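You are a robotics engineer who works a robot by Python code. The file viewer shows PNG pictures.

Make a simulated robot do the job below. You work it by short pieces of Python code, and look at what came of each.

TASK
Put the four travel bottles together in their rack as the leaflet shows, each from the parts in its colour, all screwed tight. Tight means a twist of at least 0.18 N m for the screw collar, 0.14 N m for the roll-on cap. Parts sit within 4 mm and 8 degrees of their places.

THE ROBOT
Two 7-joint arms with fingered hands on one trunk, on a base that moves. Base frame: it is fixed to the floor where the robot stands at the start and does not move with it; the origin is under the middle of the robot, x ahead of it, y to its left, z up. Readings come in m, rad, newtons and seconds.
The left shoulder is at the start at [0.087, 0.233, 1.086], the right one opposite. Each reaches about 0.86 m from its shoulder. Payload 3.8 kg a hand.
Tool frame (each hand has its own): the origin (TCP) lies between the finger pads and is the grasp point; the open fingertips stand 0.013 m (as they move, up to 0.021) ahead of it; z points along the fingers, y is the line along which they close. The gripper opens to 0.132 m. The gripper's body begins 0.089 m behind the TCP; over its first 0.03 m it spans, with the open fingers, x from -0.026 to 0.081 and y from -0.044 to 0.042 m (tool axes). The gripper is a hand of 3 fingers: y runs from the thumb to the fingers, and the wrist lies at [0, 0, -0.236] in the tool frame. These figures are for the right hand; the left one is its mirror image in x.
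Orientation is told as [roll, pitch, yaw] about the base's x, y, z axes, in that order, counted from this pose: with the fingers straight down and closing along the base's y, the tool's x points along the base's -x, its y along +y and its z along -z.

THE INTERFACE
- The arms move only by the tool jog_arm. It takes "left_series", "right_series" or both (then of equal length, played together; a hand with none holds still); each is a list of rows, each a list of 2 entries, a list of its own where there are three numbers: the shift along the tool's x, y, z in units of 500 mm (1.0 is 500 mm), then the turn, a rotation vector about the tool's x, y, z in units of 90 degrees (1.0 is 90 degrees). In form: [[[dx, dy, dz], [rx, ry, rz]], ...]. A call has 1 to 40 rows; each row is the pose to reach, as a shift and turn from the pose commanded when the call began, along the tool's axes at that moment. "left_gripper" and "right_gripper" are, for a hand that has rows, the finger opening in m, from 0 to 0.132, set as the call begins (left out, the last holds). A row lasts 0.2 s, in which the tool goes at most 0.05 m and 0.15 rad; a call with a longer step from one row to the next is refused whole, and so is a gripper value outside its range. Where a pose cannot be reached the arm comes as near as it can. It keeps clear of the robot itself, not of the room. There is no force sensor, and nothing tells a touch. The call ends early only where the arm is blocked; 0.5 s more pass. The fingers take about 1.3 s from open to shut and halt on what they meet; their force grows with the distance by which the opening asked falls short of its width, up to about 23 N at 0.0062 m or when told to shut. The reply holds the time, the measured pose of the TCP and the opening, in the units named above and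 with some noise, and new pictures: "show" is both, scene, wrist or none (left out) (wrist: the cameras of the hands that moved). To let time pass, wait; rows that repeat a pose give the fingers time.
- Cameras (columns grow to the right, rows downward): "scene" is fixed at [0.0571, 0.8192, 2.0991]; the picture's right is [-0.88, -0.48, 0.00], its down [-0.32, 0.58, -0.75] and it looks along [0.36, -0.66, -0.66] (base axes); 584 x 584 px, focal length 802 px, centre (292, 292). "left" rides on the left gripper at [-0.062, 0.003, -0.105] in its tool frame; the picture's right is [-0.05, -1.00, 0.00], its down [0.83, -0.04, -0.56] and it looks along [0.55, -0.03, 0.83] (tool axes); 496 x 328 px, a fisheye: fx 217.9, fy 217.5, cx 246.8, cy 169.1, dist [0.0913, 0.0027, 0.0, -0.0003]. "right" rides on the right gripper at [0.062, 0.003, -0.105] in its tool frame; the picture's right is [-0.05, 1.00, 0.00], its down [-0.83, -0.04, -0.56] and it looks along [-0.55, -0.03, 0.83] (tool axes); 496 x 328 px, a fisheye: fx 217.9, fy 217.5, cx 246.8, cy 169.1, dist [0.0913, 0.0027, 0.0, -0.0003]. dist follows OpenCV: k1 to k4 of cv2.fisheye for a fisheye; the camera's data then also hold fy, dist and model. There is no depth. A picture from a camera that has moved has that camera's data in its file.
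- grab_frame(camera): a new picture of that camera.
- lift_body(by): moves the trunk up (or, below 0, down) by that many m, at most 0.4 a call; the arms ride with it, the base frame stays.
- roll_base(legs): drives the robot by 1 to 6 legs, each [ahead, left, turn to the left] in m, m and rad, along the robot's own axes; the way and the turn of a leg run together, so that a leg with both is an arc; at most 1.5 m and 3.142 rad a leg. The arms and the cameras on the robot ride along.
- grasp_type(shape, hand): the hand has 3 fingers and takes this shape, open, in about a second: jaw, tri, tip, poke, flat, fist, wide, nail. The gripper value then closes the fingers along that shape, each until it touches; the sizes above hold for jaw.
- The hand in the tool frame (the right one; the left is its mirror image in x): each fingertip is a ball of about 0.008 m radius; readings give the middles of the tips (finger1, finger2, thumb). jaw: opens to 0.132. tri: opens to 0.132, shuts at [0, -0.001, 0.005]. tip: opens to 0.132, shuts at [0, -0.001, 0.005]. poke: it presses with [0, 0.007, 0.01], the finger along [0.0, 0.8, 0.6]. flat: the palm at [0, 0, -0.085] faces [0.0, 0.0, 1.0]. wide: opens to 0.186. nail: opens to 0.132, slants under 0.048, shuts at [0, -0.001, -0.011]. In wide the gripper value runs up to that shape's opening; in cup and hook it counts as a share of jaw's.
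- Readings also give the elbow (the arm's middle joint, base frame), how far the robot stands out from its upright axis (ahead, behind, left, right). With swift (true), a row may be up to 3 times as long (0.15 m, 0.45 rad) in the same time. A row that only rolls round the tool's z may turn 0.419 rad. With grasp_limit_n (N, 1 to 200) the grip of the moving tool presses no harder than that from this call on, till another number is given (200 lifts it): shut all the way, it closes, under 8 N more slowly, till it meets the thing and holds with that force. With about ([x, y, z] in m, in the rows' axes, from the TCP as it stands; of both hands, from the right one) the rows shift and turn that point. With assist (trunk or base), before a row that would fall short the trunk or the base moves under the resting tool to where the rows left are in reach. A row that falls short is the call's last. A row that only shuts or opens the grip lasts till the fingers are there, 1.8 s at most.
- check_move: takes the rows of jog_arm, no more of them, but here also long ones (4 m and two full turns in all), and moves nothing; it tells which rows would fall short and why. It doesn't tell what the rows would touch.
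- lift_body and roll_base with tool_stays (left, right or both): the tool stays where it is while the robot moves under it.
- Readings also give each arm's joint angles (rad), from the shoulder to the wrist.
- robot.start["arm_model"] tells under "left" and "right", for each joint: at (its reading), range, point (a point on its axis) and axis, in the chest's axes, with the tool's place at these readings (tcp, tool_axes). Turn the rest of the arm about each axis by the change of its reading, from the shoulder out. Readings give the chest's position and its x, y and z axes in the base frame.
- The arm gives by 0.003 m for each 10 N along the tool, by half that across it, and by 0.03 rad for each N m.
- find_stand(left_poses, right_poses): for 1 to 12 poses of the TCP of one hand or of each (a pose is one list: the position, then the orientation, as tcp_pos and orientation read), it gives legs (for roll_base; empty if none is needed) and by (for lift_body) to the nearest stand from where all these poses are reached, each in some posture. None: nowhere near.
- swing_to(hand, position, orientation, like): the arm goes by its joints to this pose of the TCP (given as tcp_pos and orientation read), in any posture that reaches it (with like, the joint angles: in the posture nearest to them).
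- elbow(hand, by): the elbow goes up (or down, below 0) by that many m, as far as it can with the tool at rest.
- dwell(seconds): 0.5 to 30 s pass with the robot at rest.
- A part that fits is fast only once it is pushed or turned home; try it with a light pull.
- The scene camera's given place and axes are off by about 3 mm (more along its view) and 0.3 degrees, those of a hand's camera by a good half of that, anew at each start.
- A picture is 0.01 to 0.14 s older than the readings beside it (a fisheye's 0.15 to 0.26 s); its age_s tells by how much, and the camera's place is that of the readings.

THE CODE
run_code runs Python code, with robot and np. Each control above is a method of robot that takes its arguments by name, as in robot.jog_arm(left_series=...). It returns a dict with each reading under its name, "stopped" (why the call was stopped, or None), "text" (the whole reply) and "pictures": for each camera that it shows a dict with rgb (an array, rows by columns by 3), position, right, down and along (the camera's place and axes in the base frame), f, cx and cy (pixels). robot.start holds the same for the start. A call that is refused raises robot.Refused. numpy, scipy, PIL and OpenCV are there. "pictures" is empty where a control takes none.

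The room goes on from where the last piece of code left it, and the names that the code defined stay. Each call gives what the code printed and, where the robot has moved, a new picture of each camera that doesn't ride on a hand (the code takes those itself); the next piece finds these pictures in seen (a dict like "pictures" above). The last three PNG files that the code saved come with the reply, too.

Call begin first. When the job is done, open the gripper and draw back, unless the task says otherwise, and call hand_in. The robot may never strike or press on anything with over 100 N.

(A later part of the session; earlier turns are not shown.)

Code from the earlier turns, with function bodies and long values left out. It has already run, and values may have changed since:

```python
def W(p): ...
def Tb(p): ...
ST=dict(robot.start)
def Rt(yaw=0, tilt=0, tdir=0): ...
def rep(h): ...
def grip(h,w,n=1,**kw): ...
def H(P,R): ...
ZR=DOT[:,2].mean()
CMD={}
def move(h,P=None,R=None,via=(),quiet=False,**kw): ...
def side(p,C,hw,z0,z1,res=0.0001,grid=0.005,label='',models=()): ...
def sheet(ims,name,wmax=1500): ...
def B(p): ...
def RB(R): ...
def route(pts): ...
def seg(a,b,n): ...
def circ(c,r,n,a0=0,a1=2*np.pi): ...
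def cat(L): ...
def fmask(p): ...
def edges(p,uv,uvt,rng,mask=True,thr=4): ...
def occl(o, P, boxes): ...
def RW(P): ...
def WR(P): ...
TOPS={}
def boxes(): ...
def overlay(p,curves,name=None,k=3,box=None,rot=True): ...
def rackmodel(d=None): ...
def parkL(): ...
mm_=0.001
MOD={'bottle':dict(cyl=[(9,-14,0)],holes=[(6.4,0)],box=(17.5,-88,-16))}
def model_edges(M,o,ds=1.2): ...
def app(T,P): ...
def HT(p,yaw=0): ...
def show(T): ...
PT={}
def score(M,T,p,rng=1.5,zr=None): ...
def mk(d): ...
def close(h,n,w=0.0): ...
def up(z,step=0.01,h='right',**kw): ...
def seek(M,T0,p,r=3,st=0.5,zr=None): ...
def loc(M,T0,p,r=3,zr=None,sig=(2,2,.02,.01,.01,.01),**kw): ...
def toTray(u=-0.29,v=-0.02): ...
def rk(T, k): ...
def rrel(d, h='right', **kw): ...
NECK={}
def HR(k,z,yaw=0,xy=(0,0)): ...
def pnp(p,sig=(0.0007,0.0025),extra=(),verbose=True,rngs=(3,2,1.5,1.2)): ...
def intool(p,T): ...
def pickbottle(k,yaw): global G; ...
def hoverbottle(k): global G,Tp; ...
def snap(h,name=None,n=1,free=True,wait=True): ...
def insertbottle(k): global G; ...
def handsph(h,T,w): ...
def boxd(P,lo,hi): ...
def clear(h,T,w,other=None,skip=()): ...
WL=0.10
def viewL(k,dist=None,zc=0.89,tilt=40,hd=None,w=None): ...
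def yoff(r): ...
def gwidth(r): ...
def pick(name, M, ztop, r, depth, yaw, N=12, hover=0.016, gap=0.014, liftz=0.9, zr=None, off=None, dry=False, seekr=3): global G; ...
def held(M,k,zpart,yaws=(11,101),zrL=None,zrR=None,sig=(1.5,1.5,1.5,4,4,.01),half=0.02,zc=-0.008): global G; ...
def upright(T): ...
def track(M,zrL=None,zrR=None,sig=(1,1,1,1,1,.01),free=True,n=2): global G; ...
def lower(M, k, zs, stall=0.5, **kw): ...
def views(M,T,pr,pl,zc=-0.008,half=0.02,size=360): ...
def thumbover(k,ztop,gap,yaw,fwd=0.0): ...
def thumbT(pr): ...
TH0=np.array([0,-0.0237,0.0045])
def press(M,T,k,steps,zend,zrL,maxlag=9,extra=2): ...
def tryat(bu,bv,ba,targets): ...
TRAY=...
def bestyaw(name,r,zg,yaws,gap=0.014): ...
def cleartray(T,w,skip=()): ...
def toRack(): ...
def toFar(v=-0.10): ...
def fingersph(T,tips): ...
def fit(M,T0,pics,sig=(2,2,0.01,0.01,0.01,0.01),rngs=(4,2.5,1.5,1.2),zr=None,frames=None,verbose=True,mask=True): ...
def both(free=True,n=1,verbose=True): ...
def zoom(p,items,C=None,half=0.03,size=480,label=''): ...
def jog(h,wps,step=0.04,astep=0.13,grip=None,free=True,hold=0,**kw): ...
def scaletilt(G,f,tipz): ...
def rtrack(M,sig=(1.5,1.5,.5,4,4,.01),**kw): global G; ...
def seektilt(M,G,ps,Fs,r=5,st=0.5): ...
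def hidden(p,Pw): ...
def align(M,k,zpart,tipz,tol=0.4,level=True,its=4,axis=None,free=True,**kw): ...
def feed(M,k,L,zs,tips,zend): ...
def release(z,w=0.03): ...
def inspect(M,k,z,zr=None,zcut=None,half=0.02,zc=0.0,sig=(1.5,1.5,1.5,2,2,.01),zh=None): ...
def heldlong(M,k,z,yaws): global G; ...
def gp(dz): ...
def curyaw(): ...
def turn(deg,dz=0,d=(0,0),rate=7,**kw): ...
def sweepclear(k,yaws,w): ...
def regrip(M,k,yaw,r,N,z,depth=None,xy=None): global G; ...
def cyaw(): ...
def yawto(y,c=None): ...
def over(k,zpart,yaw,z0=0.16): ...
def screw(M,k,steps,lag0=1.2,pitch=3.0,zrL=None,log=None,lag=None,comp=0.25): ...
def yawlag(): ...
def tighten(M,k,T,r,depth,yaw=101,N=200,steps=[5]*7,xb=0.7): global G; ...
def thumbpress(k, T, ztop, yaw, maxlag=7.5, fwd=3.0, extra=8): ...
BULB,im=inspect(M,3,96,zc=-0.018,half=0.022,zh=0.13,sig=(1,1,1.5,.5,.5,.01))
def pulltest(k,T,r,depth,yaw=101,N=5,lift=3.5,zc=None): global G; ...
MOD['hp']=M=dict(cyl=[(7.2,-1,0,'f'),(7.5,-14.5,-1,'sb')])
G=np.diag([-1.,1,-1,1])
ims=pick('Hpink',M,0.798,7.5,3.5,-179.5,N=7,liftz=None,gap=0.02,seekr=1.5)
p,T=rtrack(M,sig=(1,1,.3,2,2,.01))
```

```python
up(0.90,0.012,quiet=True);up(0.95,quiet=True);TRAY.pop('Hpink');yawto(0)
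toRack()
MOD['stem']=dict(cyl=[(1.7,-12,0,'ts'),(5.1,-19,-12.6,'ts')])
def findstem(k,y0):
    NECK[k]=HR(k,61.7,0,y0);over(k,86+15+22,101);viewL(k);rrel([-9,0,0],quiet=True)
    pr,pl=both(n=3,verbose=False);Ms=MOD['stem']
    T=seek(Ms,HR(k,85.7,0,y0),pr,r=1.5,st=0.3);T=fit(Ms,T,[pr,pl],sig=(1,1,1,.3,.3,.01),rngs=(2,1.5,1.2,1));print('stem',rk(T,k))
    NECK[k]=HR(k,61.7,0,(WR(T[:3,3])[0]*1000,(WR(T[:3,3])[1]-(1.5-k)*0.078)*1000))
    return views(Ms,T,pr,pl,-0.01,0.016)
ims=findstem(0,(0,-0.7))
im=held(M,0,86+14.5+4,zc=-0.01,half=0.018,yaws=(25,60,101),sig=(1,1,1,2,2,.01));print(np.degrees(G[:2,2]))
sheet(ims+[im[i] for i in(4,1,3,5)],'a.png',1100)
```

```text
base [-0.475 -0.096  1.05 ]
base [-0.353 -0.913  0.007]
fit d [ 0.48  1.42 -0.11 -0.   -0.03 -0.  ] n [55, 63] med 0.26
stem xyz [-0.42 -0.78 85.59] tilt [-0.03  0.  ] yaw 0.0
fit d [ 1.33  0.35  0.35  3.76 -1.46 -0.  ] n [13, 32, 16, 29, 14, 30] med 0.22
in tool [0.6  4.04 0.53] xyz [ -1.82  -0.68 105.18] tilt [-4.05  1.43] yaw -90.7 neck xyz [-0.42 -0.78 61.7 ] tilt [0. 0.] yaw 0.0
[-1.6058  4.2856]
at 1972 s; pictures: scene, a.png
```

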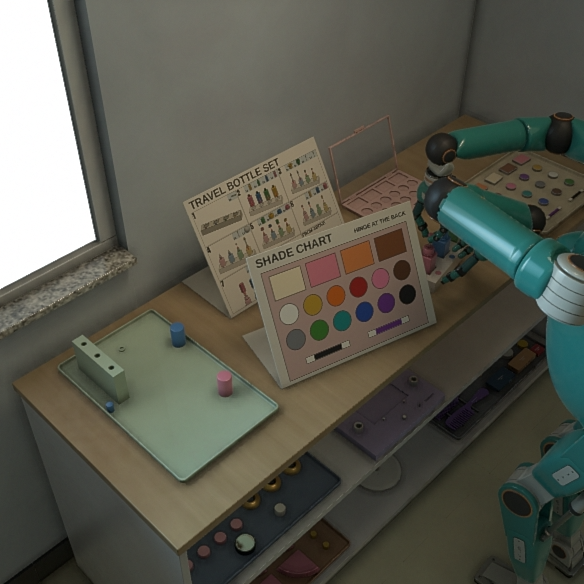

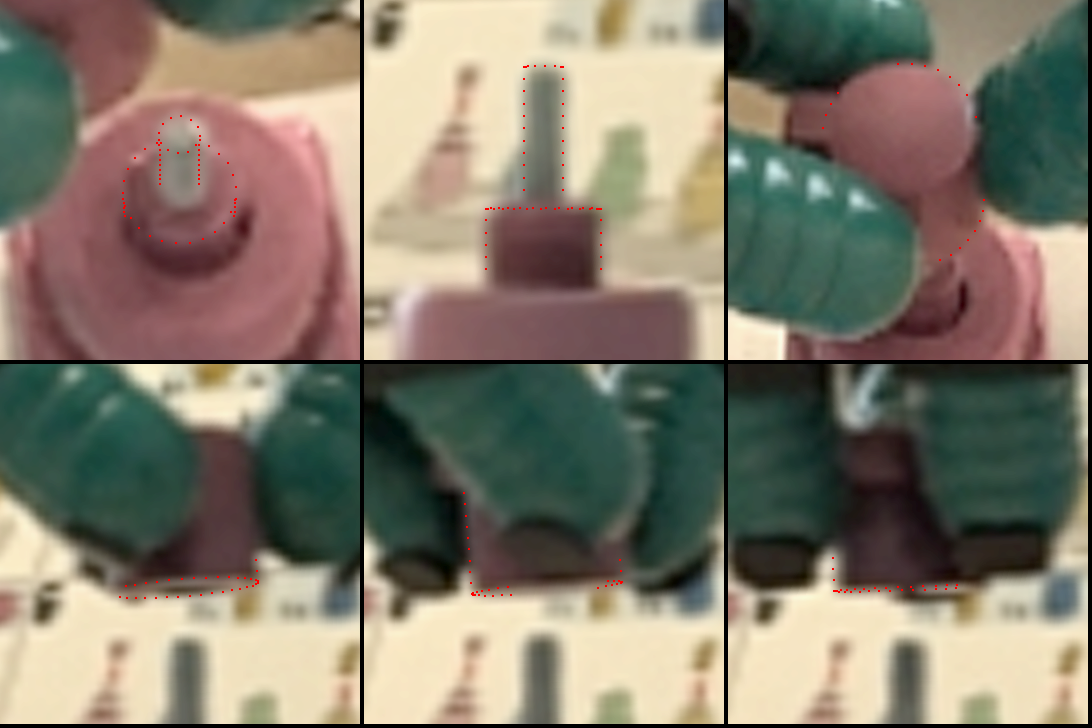

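```python
import inspect as _insp
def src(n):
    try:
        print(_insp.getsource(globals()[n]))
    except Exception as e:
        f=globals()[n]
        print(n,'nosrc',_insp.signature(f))
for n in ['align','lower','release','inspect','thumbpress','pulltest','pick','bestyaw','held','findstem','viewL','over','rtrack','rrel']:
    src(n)
print(MOD.keys())
print(MOD['hp'])
print(PT)
print(TRAY)
print(NECK,TOPS)
rep('right');rep('left')
```

```text
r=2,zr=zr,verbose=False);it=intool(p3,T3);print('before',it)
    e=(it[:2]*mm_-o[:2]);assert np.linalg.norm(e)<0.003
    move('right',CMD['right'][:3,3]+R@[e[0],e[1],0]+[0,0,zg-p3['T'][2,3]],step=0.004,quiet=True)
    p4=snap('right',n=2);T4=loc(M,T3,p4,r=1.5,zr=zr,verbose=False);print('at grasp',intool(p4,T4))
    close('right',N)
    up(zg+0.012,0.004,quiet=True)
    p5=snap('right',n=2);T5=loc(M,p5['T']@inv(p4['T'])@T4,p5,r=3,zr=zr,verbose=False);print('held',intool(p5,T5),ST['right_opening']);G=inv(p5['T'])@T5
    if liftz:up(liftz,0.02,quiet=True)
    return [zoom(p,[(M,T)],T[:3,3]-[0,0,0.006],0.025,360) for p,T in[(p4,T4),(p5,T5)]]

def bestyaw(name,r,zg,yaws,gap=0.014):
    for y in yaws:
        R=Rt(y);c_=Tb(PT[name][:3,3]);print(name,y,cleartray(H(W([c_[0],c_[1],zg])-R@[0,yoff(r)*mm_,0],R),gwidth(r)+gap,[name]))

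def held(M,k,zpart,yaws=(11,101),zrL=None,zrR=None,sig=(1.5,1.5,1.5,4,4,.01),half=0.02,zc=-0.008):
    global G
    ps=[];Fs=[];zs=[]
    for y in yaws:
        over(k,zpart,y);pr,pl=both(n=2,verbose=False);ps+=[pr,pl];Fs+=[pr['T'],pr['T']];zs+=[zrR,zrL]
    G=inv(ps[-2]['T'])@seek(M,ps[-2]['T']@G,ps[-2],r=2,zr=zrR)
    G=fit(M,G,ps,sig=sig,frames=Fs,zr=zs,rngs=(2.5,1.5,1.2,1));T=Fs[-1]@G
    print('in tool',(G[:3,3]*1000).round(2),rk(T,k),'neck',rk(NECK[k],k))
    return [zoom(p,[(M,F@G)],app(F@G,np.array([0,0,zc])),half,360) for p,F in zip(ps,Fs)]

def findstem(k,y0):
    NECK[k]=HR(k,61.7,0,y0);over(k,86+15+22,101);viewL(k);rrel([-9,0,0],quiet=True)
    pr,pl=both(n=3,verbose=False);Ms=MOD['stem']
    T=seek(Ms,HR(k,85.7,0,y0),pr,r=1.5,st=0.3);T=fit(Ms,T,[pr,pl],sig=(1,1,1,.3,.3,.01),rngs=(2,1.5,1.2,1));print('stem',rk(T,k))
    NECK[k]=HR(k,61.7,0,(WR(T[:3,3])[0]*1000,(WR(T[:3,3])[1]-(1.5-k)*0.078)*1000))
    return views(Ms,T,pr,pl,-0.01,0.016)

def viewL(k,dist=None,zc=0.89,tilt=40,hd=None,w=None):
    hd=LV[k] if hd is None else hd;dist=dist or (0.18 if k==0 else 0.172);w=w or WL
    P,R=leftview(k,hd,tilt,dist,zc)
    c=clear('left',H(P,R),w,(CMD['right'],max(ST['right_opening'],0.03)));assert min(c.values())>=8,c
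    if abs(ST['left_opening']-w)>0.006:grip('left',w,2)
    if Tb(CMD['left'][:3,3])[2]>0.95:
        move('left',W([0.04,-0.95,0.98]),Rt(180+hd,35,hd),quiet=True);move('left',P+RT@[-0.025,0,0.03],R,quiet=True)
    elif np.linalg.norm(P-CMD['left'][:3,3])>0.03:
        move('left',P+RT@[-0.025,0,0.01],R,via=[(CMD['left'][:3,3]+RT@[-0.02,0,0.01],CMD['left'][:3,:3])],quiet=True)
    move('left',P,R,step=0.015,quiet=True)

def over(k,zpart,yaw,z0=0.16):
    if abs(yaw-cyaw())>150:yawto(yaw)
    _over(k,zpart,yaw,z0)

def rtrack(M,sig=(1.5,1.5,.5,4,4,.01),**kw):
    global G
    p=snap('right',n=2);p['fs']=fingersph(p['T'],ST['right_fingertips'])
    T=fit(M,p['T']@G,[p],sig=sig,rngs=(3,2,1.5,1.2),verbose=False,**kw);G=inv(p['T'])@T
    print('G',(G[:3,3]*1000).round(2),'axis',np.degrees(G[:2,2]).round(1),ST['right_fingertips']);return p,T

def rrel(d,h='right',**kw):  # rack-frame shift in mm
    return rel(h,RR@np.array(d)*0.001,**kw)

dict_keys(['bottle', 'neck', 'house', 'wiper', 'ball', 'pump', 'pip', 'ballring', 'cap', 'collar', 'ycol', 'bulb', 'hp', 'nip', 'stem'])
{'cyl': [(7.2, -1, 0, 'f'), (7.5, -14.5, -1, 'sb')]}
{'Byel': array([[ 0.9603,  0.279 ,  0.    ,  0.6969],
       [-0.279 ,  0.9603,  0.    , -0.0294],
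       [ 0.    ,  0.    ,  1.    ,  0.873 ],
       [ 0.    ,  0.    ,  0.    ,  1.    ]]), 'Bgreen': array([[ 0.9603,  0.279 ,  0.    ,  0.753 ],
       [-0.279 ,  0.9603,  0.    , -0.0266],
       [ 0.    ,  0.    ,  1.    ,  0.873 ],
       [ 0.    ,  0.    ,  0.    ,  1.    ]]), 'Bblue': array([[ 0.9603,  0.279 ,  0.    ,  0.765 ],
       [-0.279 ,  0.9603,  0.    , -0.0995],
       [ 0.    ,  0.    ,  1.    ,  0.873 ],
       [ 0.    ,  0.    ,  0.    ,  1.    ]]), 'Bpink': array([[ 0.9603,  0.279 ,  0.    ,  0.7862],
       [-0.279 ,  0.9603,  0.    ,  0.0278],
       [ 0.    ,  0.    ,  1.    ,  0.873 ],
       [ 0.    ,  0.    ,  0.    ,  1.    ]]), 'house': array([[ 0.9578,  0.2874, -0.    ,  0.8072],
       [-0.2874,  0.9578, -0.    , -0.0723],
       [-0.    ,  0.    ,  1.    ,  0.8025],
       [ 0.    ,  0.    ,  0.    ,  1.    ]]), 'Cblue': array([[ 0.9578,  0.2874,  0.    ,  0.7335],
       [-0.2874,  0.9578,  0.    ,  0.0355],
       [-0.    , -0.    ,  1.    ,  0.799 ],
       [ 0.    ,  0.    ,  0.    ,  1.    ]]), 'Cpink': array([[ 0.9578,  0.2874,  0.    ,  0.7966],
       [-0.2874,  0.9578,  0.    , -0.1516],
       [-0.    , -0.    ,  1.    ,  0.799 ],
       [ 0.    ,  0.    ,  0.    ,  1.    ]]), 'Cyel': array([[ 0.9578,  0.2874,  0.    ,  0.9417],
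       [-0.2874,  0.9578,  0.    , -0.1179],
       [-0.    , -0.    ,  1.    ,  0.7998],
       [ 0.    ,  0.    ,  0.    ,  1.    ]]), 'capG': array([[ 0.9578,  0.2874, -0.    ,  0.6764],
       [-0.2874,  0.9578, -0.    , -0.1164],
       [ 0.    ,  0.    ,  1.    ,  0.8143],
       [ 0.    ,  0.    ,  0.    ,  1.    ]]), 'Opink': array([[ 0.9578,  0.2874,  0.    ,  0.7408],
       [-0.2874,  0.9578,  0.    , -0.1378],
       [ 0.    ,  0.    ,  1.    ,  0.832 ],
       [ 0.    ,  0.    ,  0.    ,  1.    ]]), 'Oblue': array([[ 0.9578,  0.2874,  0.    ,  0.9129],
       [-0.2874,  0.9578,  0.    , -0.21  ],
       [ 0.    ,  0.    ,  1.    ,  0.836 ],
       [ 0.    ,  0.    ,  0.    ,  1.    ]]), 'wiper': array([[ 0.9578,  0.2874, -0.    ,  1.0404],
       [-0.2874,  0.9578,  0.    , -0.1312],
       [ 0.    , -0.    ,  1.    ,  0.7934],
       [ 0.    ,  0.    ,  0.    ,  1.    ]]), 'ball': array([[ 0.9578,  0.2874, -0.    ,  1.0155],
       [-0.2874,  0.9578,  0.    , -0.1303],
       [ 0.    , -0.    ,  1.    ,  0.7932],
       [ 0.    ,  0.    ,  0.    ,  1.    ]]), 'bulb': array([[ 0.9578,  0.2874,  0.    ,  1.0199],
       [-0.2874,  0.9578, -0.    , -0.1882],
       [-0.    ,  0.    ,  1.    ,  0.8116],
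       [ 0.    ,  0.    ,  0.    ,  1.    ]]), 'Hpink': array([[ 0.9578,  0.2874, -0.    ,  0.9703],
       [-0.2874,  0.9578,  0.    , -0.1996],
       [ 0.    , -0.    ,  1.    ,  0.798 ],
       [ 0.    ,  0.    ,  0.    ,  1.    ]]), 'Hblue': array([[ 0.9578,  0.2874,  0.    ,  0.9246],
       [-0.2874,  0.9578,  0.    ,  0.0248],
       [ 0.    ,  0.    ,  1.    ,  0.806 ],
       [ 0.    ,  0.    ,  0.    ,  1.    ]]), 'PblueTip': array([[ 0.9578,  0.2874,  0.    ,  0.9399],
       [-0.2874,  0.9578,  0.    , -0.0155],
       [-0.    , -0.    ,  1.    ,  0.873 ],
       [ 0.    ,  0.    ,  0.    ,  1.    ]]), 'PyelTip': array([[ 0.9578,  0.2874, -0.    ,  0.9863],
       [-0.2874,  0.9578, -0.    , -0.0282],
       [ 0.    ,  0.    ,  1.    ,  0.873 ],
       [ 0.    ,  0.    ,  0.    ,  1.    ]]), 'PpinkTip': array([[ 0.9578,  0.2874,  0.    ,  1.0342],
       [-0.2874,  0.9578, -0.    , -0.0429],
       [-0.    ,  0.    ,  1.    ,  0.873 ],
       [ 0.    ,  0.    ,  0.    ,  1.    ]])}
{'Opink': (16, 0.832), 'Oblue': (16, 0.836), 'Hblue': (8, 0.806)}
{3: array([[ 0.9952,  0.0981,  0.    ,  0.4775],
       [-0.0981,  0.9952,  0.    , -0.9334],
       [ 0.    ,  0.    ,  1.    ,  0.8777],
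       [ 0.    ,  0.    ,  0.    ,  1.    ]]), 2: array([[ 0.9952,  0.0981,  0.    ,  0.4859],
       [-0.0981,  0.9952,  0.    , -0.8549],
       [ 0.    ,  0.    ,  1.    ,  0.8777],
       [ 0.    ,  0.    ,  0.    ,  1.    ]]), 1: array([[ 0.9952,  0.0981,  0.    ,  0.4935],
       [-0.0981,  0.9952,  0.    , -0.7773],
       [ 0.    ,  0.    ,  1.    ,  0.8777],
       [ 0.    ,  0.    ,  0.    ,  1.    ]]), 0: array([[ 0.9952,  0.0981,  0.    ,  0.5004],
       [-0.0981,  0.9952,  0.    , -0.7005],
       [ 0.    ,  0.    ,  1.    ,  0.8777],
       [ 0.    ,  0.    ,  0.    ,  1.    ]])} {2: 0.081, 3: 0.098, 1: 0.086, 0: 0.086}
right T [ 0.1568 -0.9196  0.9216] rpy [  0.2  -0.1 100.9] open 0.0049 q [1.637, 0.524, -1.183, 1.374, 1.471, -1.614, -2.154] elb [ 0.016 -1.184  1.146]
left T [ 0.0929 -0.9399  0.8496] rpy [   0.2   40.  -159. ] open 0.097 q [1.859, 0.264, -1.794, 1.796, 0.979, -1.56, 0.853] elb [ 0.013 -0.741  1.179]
at 1972 s; pictures: none, as the robot has not moved
```

```python
M=MOD['hp']
T,pr,pl=align(M,0,85.6+14.5+2,-14.5,its=6,tol=0.35,sig=(.6,.6,.6,.3,.3,.01))
print(rk(T,0),rk(NECK[0],0))
ims=views(M,T,pr,pl,-0.012,0.022)
sheet(ims+[zoom(pl,[],HR(0,85)[:3,3],0.04,360),zoom(pr,[],HR(0,85)[:3,3],0.04,360)],'a.png')
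```

```text
align tip err [-0.36 -0.57] tilt 4.36 z 105.14 lag 0.0
align tip err [0.21 0.12] tilt 0.24 z 101.62 lag -0.1
xyz [ -0.27  -0.67 101.62] tilt [-0.24 -0.02] yaw -90.8 xyz [-0.42 -0.78 61.7 ] tilt [0. 0.] yaw 0.0
at 1974 s; pictures: scene, a.png
```

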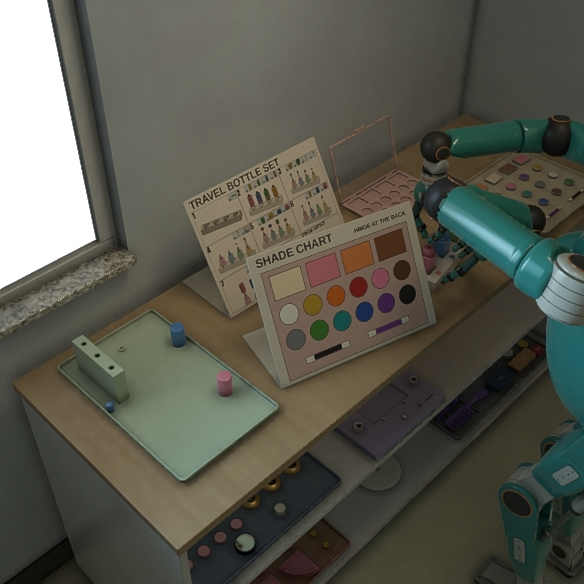

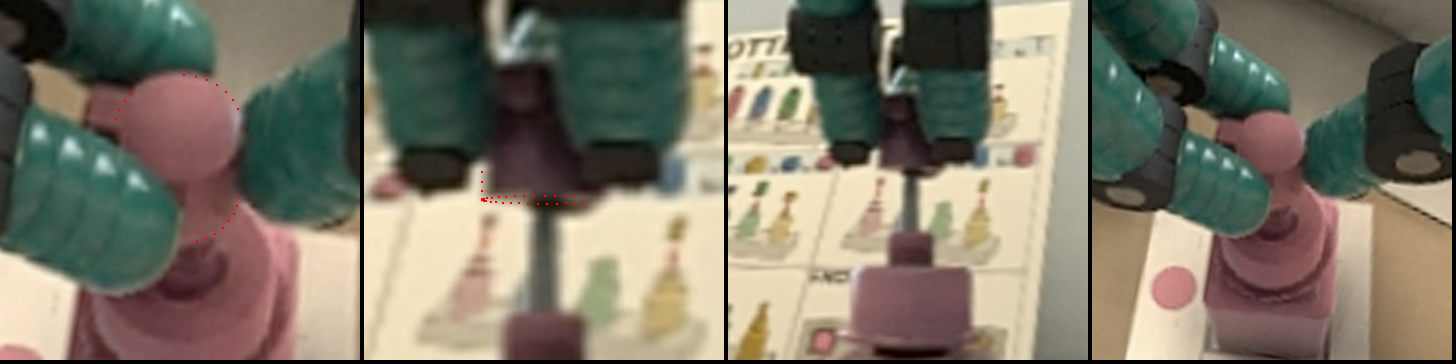

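```python
T,pr,pl=lower(M,0,[2.0,1.5,1.5,1.5,1.5,1.5,1.5],sig=(.6,.6,.6,.3,.3,.01))
ims=views(M,T,pr,pl,-0.012,0.022)
sheet(ims+[zoom(pl,[],HR(0,85)[:3,3],0.04,360),zoom(pr,[],HR(0,85)[:3,3],0.04,360)],'a.png')
```

```text
-2.0 xyz [-0.07 -0.46 99.55] tilt [-0.43 -0.07] yaw -90.8 G [0.4 3.9 0.8] lag 0.0 -0.5
-1.5 xyz [-0.04 -0.31 98.97] tilt [-0.45 -0.12] yaw -90.8 G [0.4 4.  0.6] lag 0.7 -0.1
stalled
at 1976 s; pictures: scene, a.png
```

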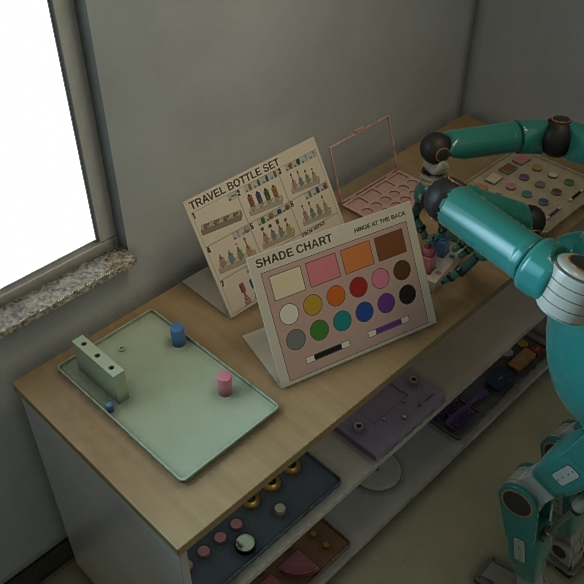

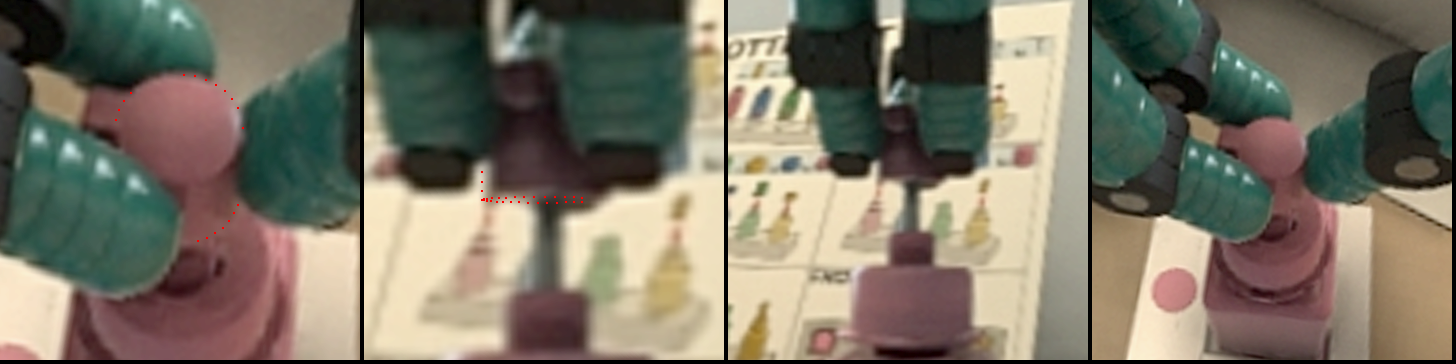

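```python
T,pr,pl=lower(M,0,[1.5,1.5],stall=-1,sig=(.6,.6,.6,.3,.3,.01))
ims=views(M,T,pr,pl,-0.012,0.022)
sheet(ims+[zoom(pl,[],HR(0,85)[:3,3],0.04,360),zoom(pr,[],HR(0,85)[:3,3],0.04,360)],'a.png')
```

```text
-1.5 xyz [-0.12 -0.51 98.39] tilt [-0.5  -0.15] yaw -90.8 G [0.5 4.2 0.1] lag 1.2 1.2
-1.5 xyz [-0.09 -0.4  98.05] tilt [-0.43 -0.13] yaw -90.8 G [0.5 4.4 0.1] lag 2.3 2.2
at 1978 s; pictures: scene, a.png
```

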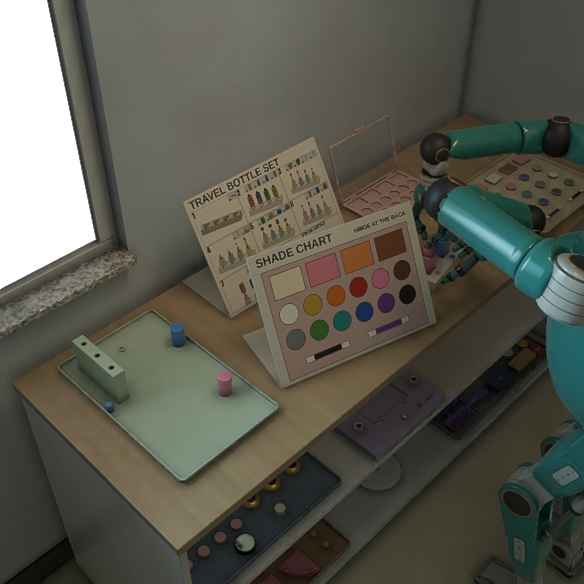

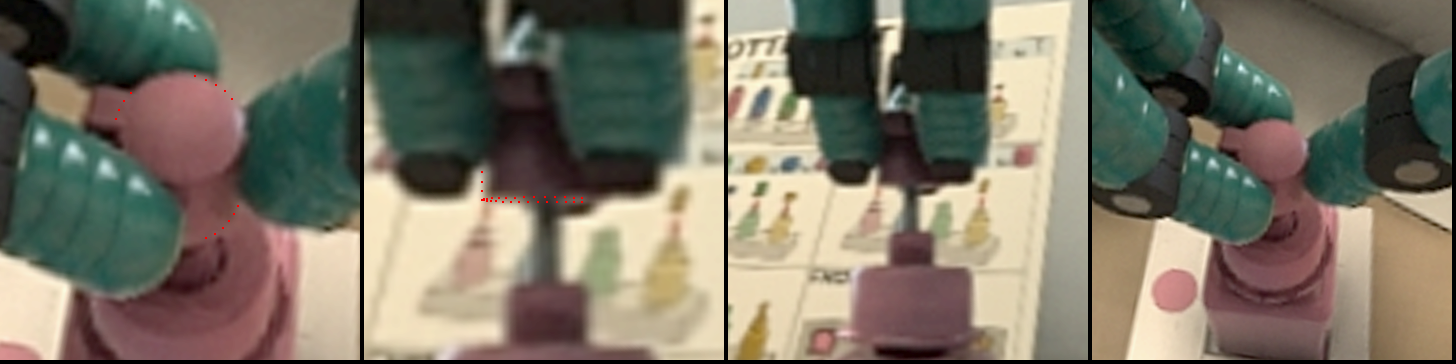

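```python
T,pr,pl=lower(M,0,[1.2,1.2],stall=-1,sig=(.6,.6,1,1,1,.01))
ims=views(M,T,pr,pl,-0.012,0.022)
c_=Tb(HR(0,85)[:3,3])
sheet(ims+[side(pl,c_,0.022,0.875,0.92,0.000125),zoom(pr,[],HR(0,85)[:3,3],0.04,360)],'a.png')
print(ST['right_opening'],ST['right_fingertips'])
```

```text
-1.2 xyz [-0.15 -0.21 97.35] tilt [-0.92 -0.52] yaw -90.8 G [0.3 4.6 0.2] lag 2.9 3.2
-1.2 xyz [-0.38  0.15 96.44] tilt [-0.97 -0.86] yaw -90.8 G [ 0.2  4.7 -0.4] lag 2.6 2.0
0.0054 [[0.0127, 0.0095, 0.0049], [-0.012, 0.0079, 0.0048], [-0.0001, -0.0098, 0.003]]
at 1979 s; pictures: scene, a.png
```

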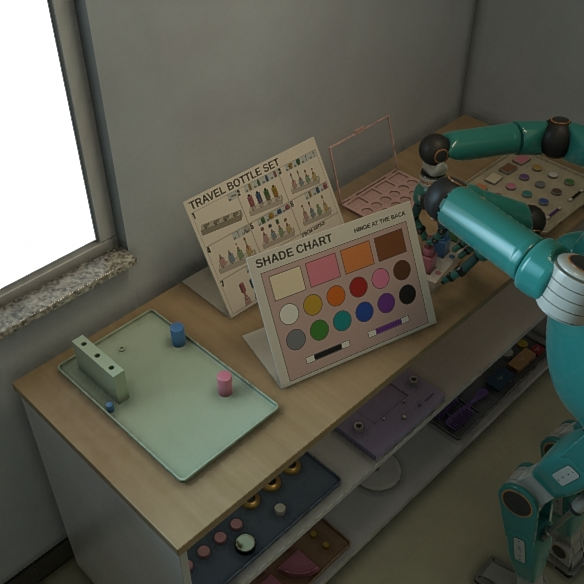

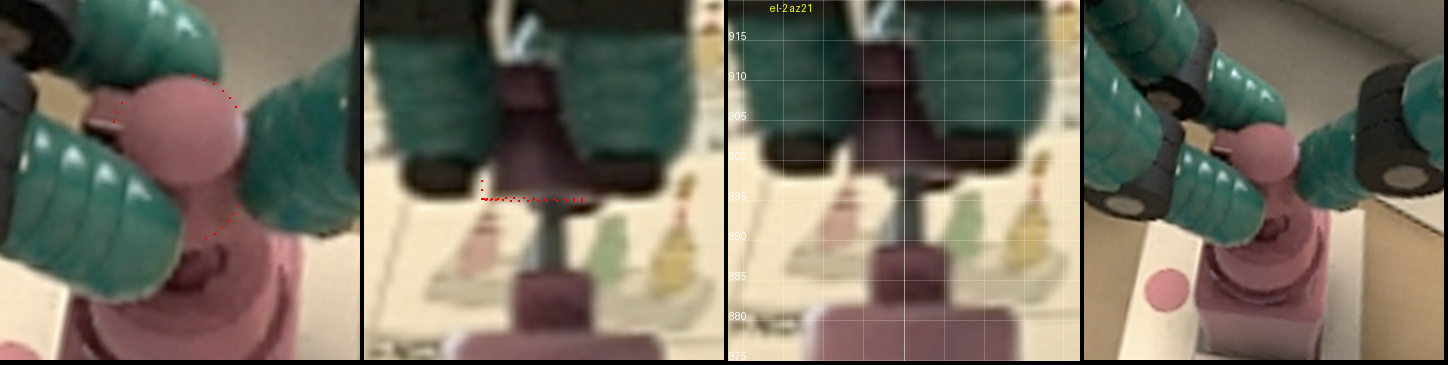

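```python
T,pr,pl=lower(M,0,[1.2,1.2,1.2],stall=-1,sig=(.6,.6,1,1,1,.01))
ims=views(M,T,pr,pl,-0.012,0.022)
sheet(ims+[side(pl,c_,0.022,0.875,0.92,0.000125),zoom(pr,[],HR(0,85)[:3,3],0.04,360)],'a.png')
print(ST['right_opening'],ST['right_fingertips'])
```

```text
-1.2 xyz [-0.46  0.36 96.09] tilt [-1.02 -1.54] yaw -90.7 G [ 0.2  4.8 -0.5] lag 3.2 2.3
-1.2 xyz [-0.41  0.74 95.8 ] tilt [-1.21 -1.8 ] yaw -90.7 G [-0.1  4.9 -0.6] lag 4.1 3.6
-1.2 xyz [-0.22  0.9  95.07] tilt [-1.39 -1.86] yaw -90.7 G [-0.1  4.7 -0.7] lag 4.5 4.7
0.0055 [[0.0127, 0.0095, 0.0049], [-0.012, 0.0079, 0.0048], [-0.0001, -0.0098, 0.003]]
at 1982 s; pictures: scene, a.png
```

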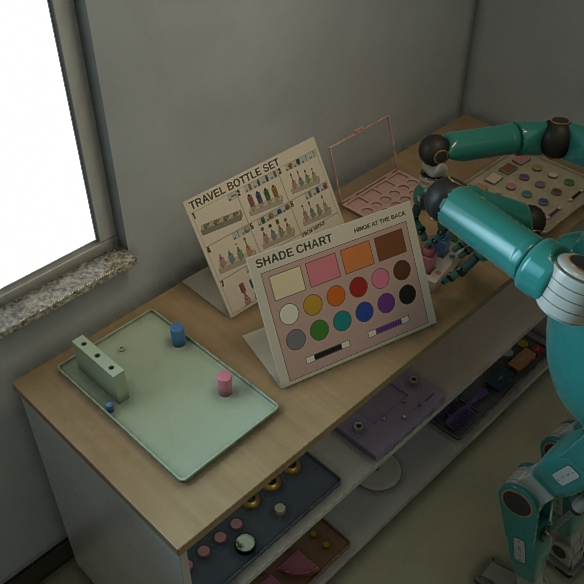

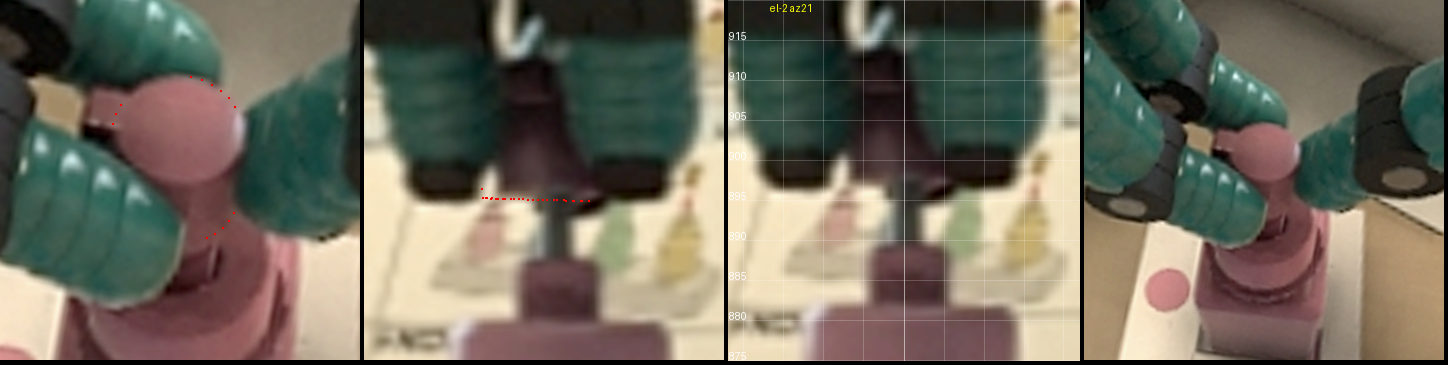

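```python
prA,plA=both(n=3,free=False,verbose=False)
imsA=[side(plA,c_,0.016,0.885,0.92,0.00008),zoom(prA,[],HR(0,90)[:3,3],0.018,440)]
rrel([0,0,4.0],step=0.0015,free=False,quiet=True)
pr,pl=both(n=3,free=False,verbose=False)
print('lag',(pr['T'][2,3]-CMD['right'][2,3])*1000)
T=fit(M,pr['T']@G,[pr,pl],sig=(1.5,1.5,1.5,8,8,.01),rngs=(2.5,2,1.5,1.2,1));print(rk(T,0))
sheet(imsA+[side(pl,c_,0.016,0.885,0.92,0.00008),zoom(pr,[(M,T)],HR(0,90)[:3,3],0.018,440)],'a.png')
```

```text
lag 1.401569115150103
fit d [ 0.18 -0.09 -0.53 -0.1   0.92  0.  ] n [9, 30] med 0.12
xyz [-1.34  0.56 95.41] tilt [-1.33 -2.69] yaw -90.7
at 1984 s; pictures: scene, a.png
```

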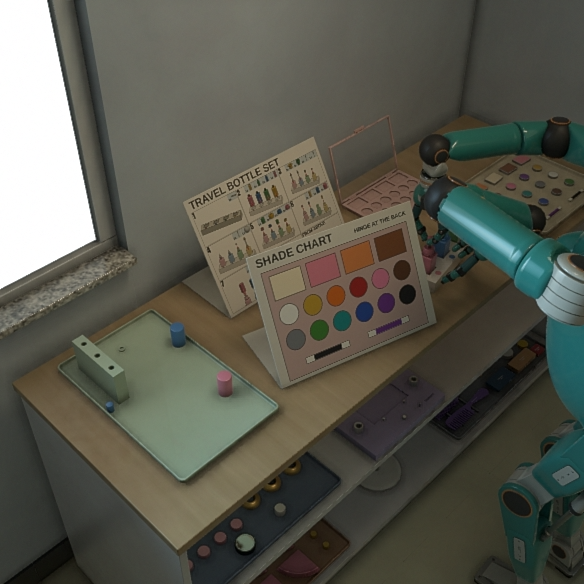

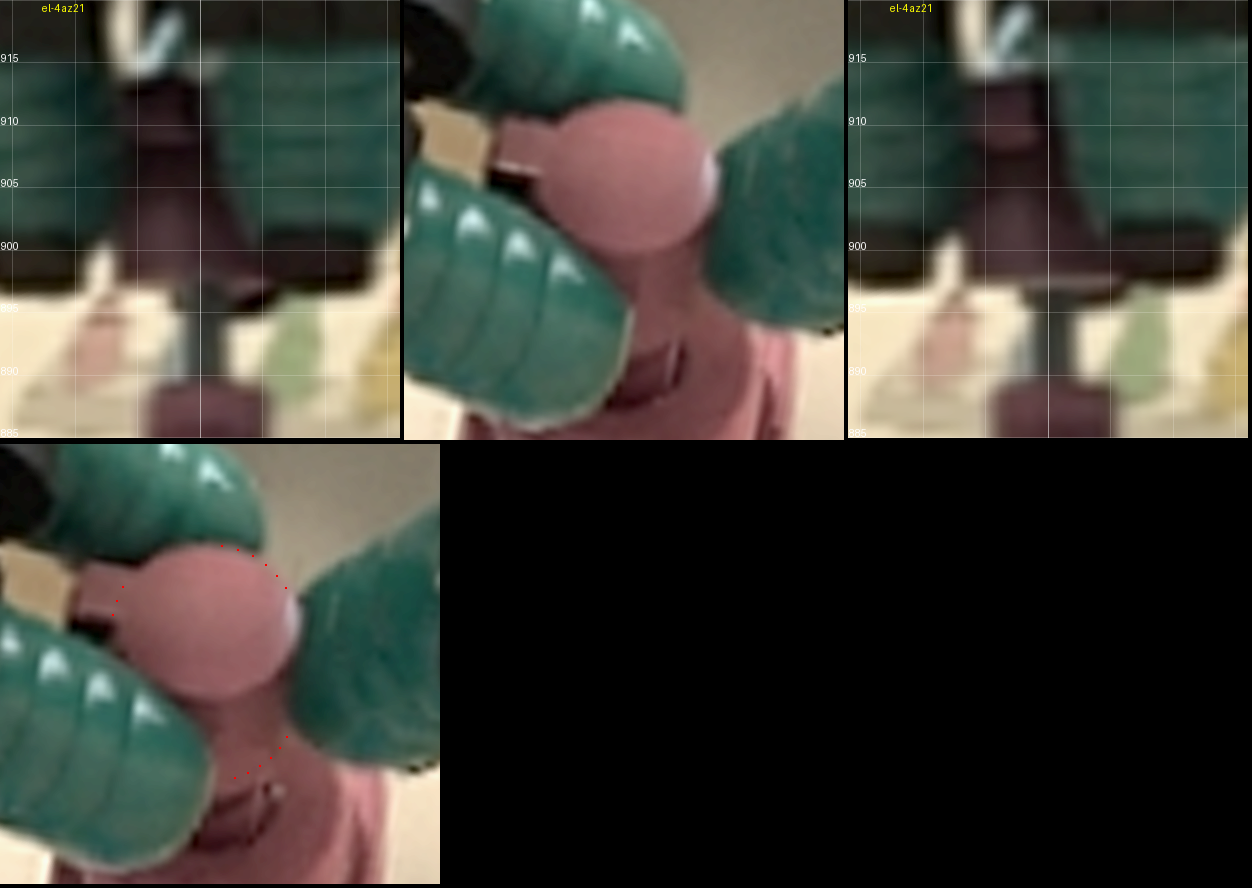

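```python
rrel([0,0,1.0],step=0.001,free=False,quiet=True)
pr,pl=both(n=2,free=False,verbose=False)
print('lag',(pr['T'][2,3]-CMD['right'][2,3])*1000)
i0=side(pl,c_,0.016,0.885,0.92,0.00008)
grip('right',0.03,4)
pr,pl=both(n=3,free=False,verbose=False)
sheet([i0,side(pl,c_,0.016,0.885,0.92,0.00008),zoom(pr,[],HR(0,90)[:3,3],0.018,440)],'a.png')
```

```text
lag 0.6141419510758972
at 1987 s; pictures: scene, a.png
```

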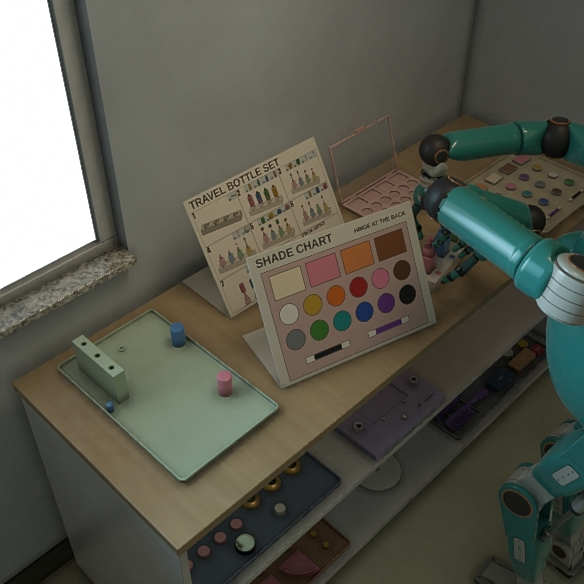

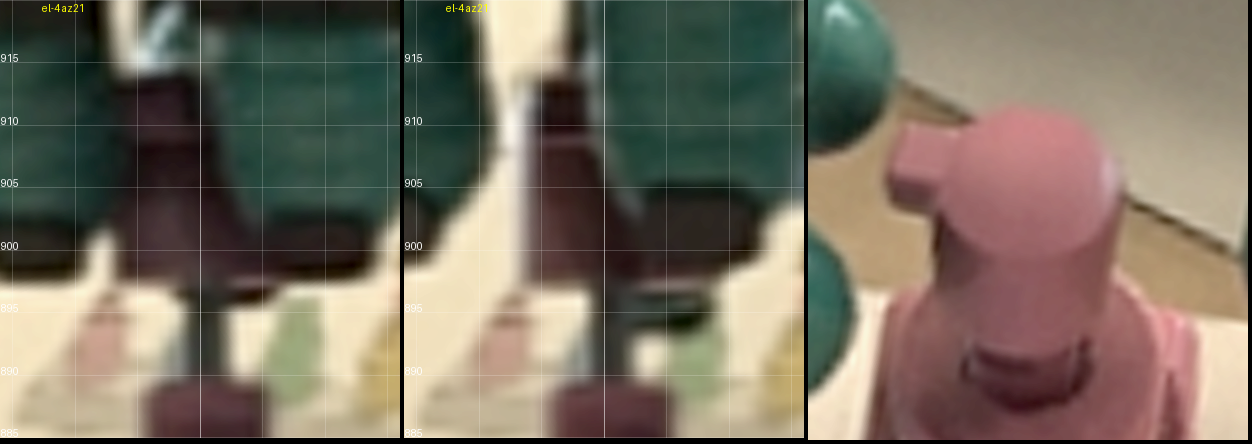

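```python
up(ZR+0.125,0.008,quiet=True,free=False)
T,ims=inspect(M,0,96,zc=-0.012,half=0.022,sig=(1.5,1.5,1.5,4,4,.01))
pr,pl=both(n=3,verbose=False)
sheet(ims+[side(pl,c_,0.02,0.875,0.92,0.000125)],'a.png')
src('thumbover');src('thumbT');print(TH0)
for yaw in (101,80,60,30,11):
    R=Rt(yaw);P=HR(0,90+10.2)[:3,3]-R@TH0
    print(yaw,clear('right',H(P,R),0.03,(CMD['left'],WL),skip=[0]))
```

```text
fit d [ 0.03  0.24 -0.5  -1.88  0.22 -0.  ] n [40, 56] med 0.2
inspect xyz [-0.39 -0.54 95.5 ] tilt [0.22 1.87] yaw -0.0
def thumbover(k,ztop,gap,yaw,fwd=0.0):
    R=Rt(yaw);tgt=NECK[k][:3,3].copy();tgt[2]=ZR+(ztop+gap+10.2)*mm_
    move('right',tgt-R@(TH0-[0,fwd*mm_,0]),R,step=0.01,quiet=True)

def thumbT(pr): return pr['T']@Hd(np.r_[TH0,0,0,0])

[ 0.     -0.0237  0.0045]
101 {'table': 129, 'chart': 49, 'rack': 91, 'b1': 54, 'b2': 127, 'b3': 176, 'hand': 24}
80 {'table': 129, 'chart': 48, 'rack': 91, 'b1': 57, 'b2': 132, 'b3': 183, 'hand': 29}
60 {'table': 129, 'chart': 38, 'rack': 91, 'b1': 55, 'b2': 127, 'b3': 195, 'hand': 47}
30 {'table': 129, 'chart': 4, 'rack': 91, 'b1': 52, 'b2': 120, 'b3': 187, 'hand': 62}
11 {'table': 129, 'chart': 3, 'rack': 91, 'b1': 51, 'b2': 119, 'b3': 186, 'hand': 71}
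at 1989 s; pictures: scene, a.png
```

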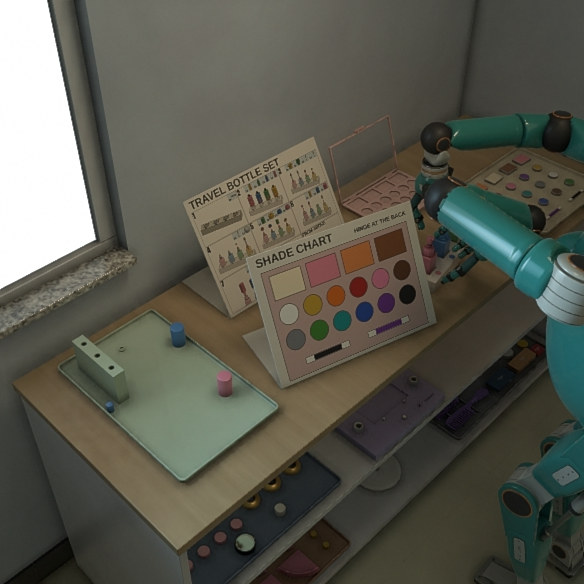

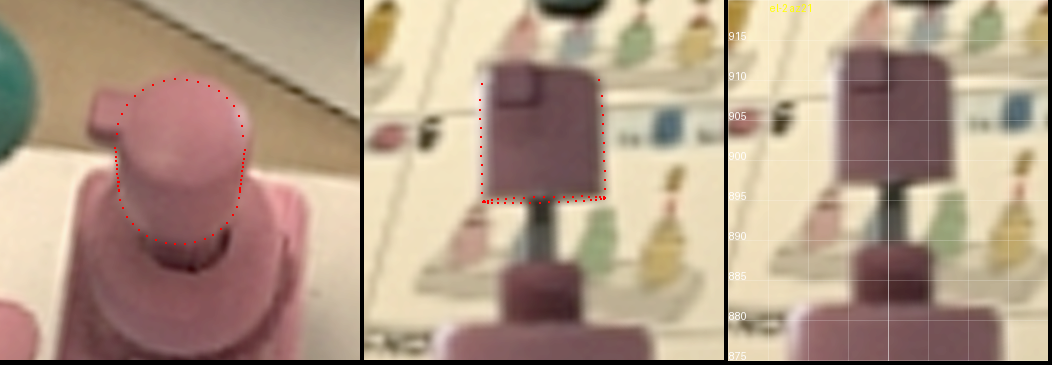

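```python
ims=thumbpress(0,T,96.7,90,maxlag=8.0,fwd=3)
T,im2=inspect(M,0,94,zc=-0.012,half=0.022,sig=(1.5,1.5,3,4,4,.01),zh=ZR+0.125)
pr,pl=both(n=3,verbose=False)
sheet(ims+im2+[side(pl,c_,0.02,0.875,0.92,0.000125)],'a.png')
```

```text
clear {'table': 132, 'chart': 48, 'rack': 94, 'b1': 58, 'b2': 135, 'b3': 180, 'hand': 27}
lag, nail height [(-0.2, 96.5), (2.3, 97.1), (2.7, 95.6), (3.6, 94.4), (4.5, 93.5), (6.6, 93.6), (8.5, 93.6)]
!! ['right hand out of reach, approached as far as the arm can: row 10 (row 10: joint 6 at its end (1 is at the shoulder); short by 0.014 m and 0.0 rad)'] [-0.0023  0.0136  0.4373  0.0071 -0.0026  0.1033]
Traceback (most recent call last):
  File "code121", line 2, in <module>
    T,im2=inspect(M,0,94,zc=-0.012,half=0.022,sig=(1.5,1.5,3,4,4,.01),zh=ZR+0.125)
          ~~~~~~~^^^^^^^^^^^^^^^^^^^^^^^^^^^^^^^^^^^^^^^^^^^^^^^^^^^^^^^^^^^^^^^^^
  File "code68", line 6, in inspect
    if zh:move('right',RW([0,(1.5-k)*0.078,zh]),Rt(101),quiet=True)
          ~~~~^^^^^^^^^^^^^^^^^^^^^^^^^^^^^^^^^^^^^^^^^^^^^^^^^^^^^
  File "code22", line 32, in move
    r=jog(h,list(via)+[(P,R)],**kw)
  File "code59", line 57, in jog
    raise RuntimeError('move stopped')
RuntimeError: move stopped
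at 2007 s; pictures: scene
```

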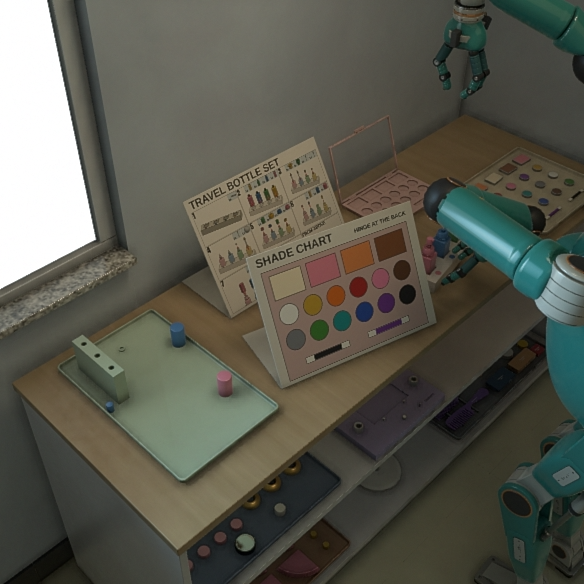

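```python
rep('right');rep('left');print(Tb(CMD['right'][:3,3]));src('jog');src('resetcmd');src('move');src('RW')
print(ST.get('chest_position'),[k for k in ST.keys()])
```

```text
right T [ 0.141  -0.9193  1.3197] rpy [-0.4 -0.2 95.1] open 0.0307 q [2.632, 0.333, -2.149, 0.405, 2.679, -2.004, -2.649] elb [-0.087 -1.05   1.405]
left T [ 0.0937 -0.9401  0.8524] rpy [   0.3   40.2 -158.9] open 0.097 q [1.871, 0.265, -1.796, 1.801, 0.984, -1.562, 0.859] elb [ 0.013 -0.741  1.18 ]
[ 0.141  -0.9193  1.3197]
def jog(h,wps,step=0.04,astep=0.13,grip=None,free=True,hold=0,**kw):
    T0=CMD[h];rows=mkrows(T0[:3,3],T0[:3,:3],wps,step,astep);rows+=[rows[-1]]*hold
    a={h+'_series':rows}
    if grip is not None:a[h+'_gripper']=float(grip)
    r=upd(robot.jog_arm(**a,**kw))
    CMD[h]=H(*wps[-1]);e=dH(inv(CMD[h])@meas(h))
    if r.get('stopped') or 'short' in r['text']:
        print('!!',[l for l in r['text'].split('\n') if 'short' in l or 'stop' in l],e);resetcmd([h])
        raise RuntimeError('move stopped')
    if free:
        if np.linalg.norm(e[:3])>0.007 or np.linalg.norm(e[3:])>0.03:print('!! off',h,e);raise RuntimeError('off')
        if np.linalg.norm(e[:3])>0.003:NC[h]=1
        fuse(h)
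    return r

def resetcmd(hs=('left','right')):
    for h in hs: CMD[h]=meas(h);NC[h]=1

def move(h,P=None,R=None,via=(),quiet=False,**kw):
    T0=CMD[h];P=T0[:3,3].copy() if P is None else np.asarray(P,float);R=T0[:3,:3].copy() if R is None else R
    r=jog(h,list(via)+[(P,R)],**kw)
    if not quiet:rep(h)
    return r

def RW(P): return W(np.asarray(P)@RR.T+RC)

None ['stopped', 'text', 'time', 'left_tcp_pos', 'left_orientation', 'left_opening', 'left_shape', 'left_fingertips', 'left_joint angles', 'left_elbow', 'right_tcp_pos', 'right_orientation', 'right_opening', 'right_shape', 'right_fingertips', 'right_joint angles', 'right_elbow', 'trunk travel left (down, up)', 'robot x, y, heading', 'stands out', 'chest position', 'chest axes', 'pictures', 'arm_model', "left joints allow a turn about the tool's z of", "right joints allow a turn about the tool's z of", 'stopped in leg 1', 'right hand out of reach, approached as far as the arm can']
at 2007 s; pictures: none, as the robot has not moved
```

```python
print(ST['chest position'],ST['trunk travel left (down, up)'])
P=CMD['right'][:3,3].copy();P[2]=1.05
move('right',P,Rt(98),step=0.03)
move('right',RW([0,1.5*0.078,0.16]),Rt(101),step=0.03);rep('left')
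print(ST['chest position'])
T,im2=inspect(M,0,93,zc=-0.012,half=0.022,sig=(1.5,1.5,3,4,4,.01),zh=0.125)
pr,pl=both(n=3,verbose=False)
sheet(ims+im2+[side(pl,c_,0.02,0.875,0.92,0.000125)],'a.png')
```

```text
[0.0208, -0.5505, 1.1649] [-0.459, 0.022]
right T [ 0.1392 -0.92    1.0484] rpy [ 0.2  0.  98.1] open 0.0304 q [2.374, 0.611, -1.97, 1.414, 2.313, -1.241, -2.283] elb [-0.033 -1.148  1.361]
right T [ 0.1537 -0.9202  0.9737] rpy [  0.5   0.  100.9] open 0.0304 q [2.258, 0.55, -2.005, 1.389, 2.243, -1.133, -2.323] elb [-0.013 -1.142  1.319]
left T [ 0.093  -0.9412  0.8506] rpy [   0.2   40.  -158.9] open 0.097 q [1.871, 0.267, -1.794, 1.803, 0.984, -1.562, 0.857] elb [ 0.011 -0.742  1.179]
[0.0212, -0.552, 1.1641]
fit d [ 0.6   0.01 -0.27 -0.71 -0.26 -0.  ] n [54, 60] med 0.18
inspect xyz [ 0.22 -0.54 92.73] tilt [-0.26  0.71] yaw 0.0
at 2013 s; pictures: scene, a.png
```

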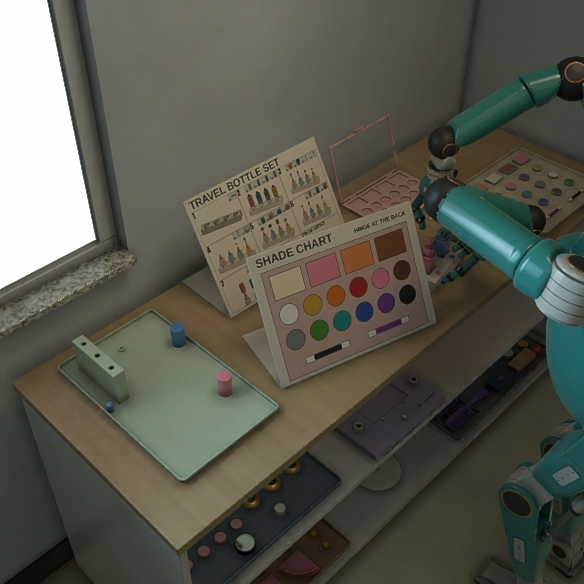

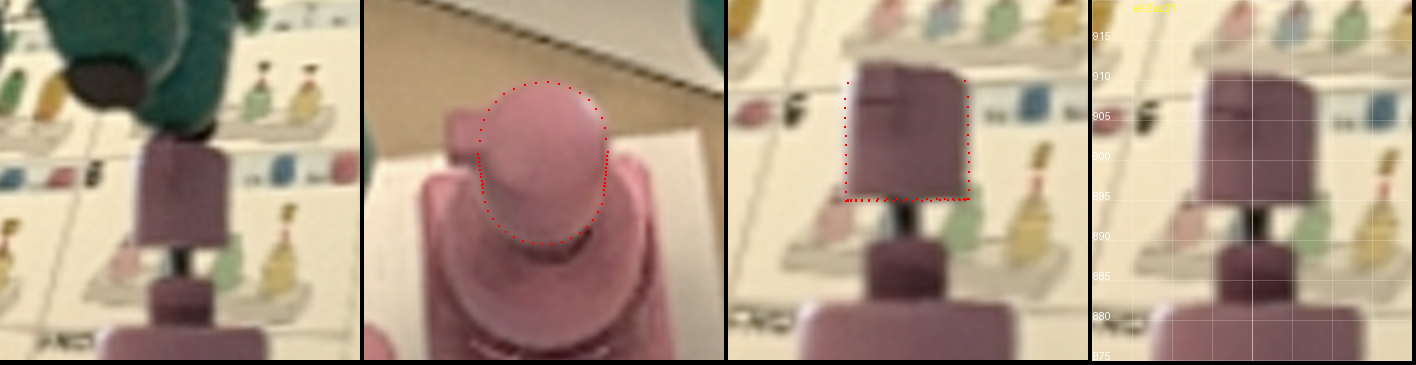

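```python
TOPS[0]=0.096
ims=pulltest(0,T,7.5,depth=5)
T,im2=inspect(M,0,93,zc=-0.012,half=0.022,sig=(1.5,1.5,3,4,4,.01),zh=0.125)
sheet(ims+im2,'a.png')
```

```text
open 0.0069 [[0.0122, 0.0133, 0.0043], [-0.0117, 0.0129, 0.0047], [0.0004, -0.012, 0.0042]]
fit d [ 0.67  0.12 -0.18 -1.02 -0.51 -0.  ] n [53, 61] med 0.19
inspect xyz [ 0.28 -0.42 92.82] tilt [-0.51  1.02] yaw 0.0
at 2025 s; pictures: scene, a.png
```

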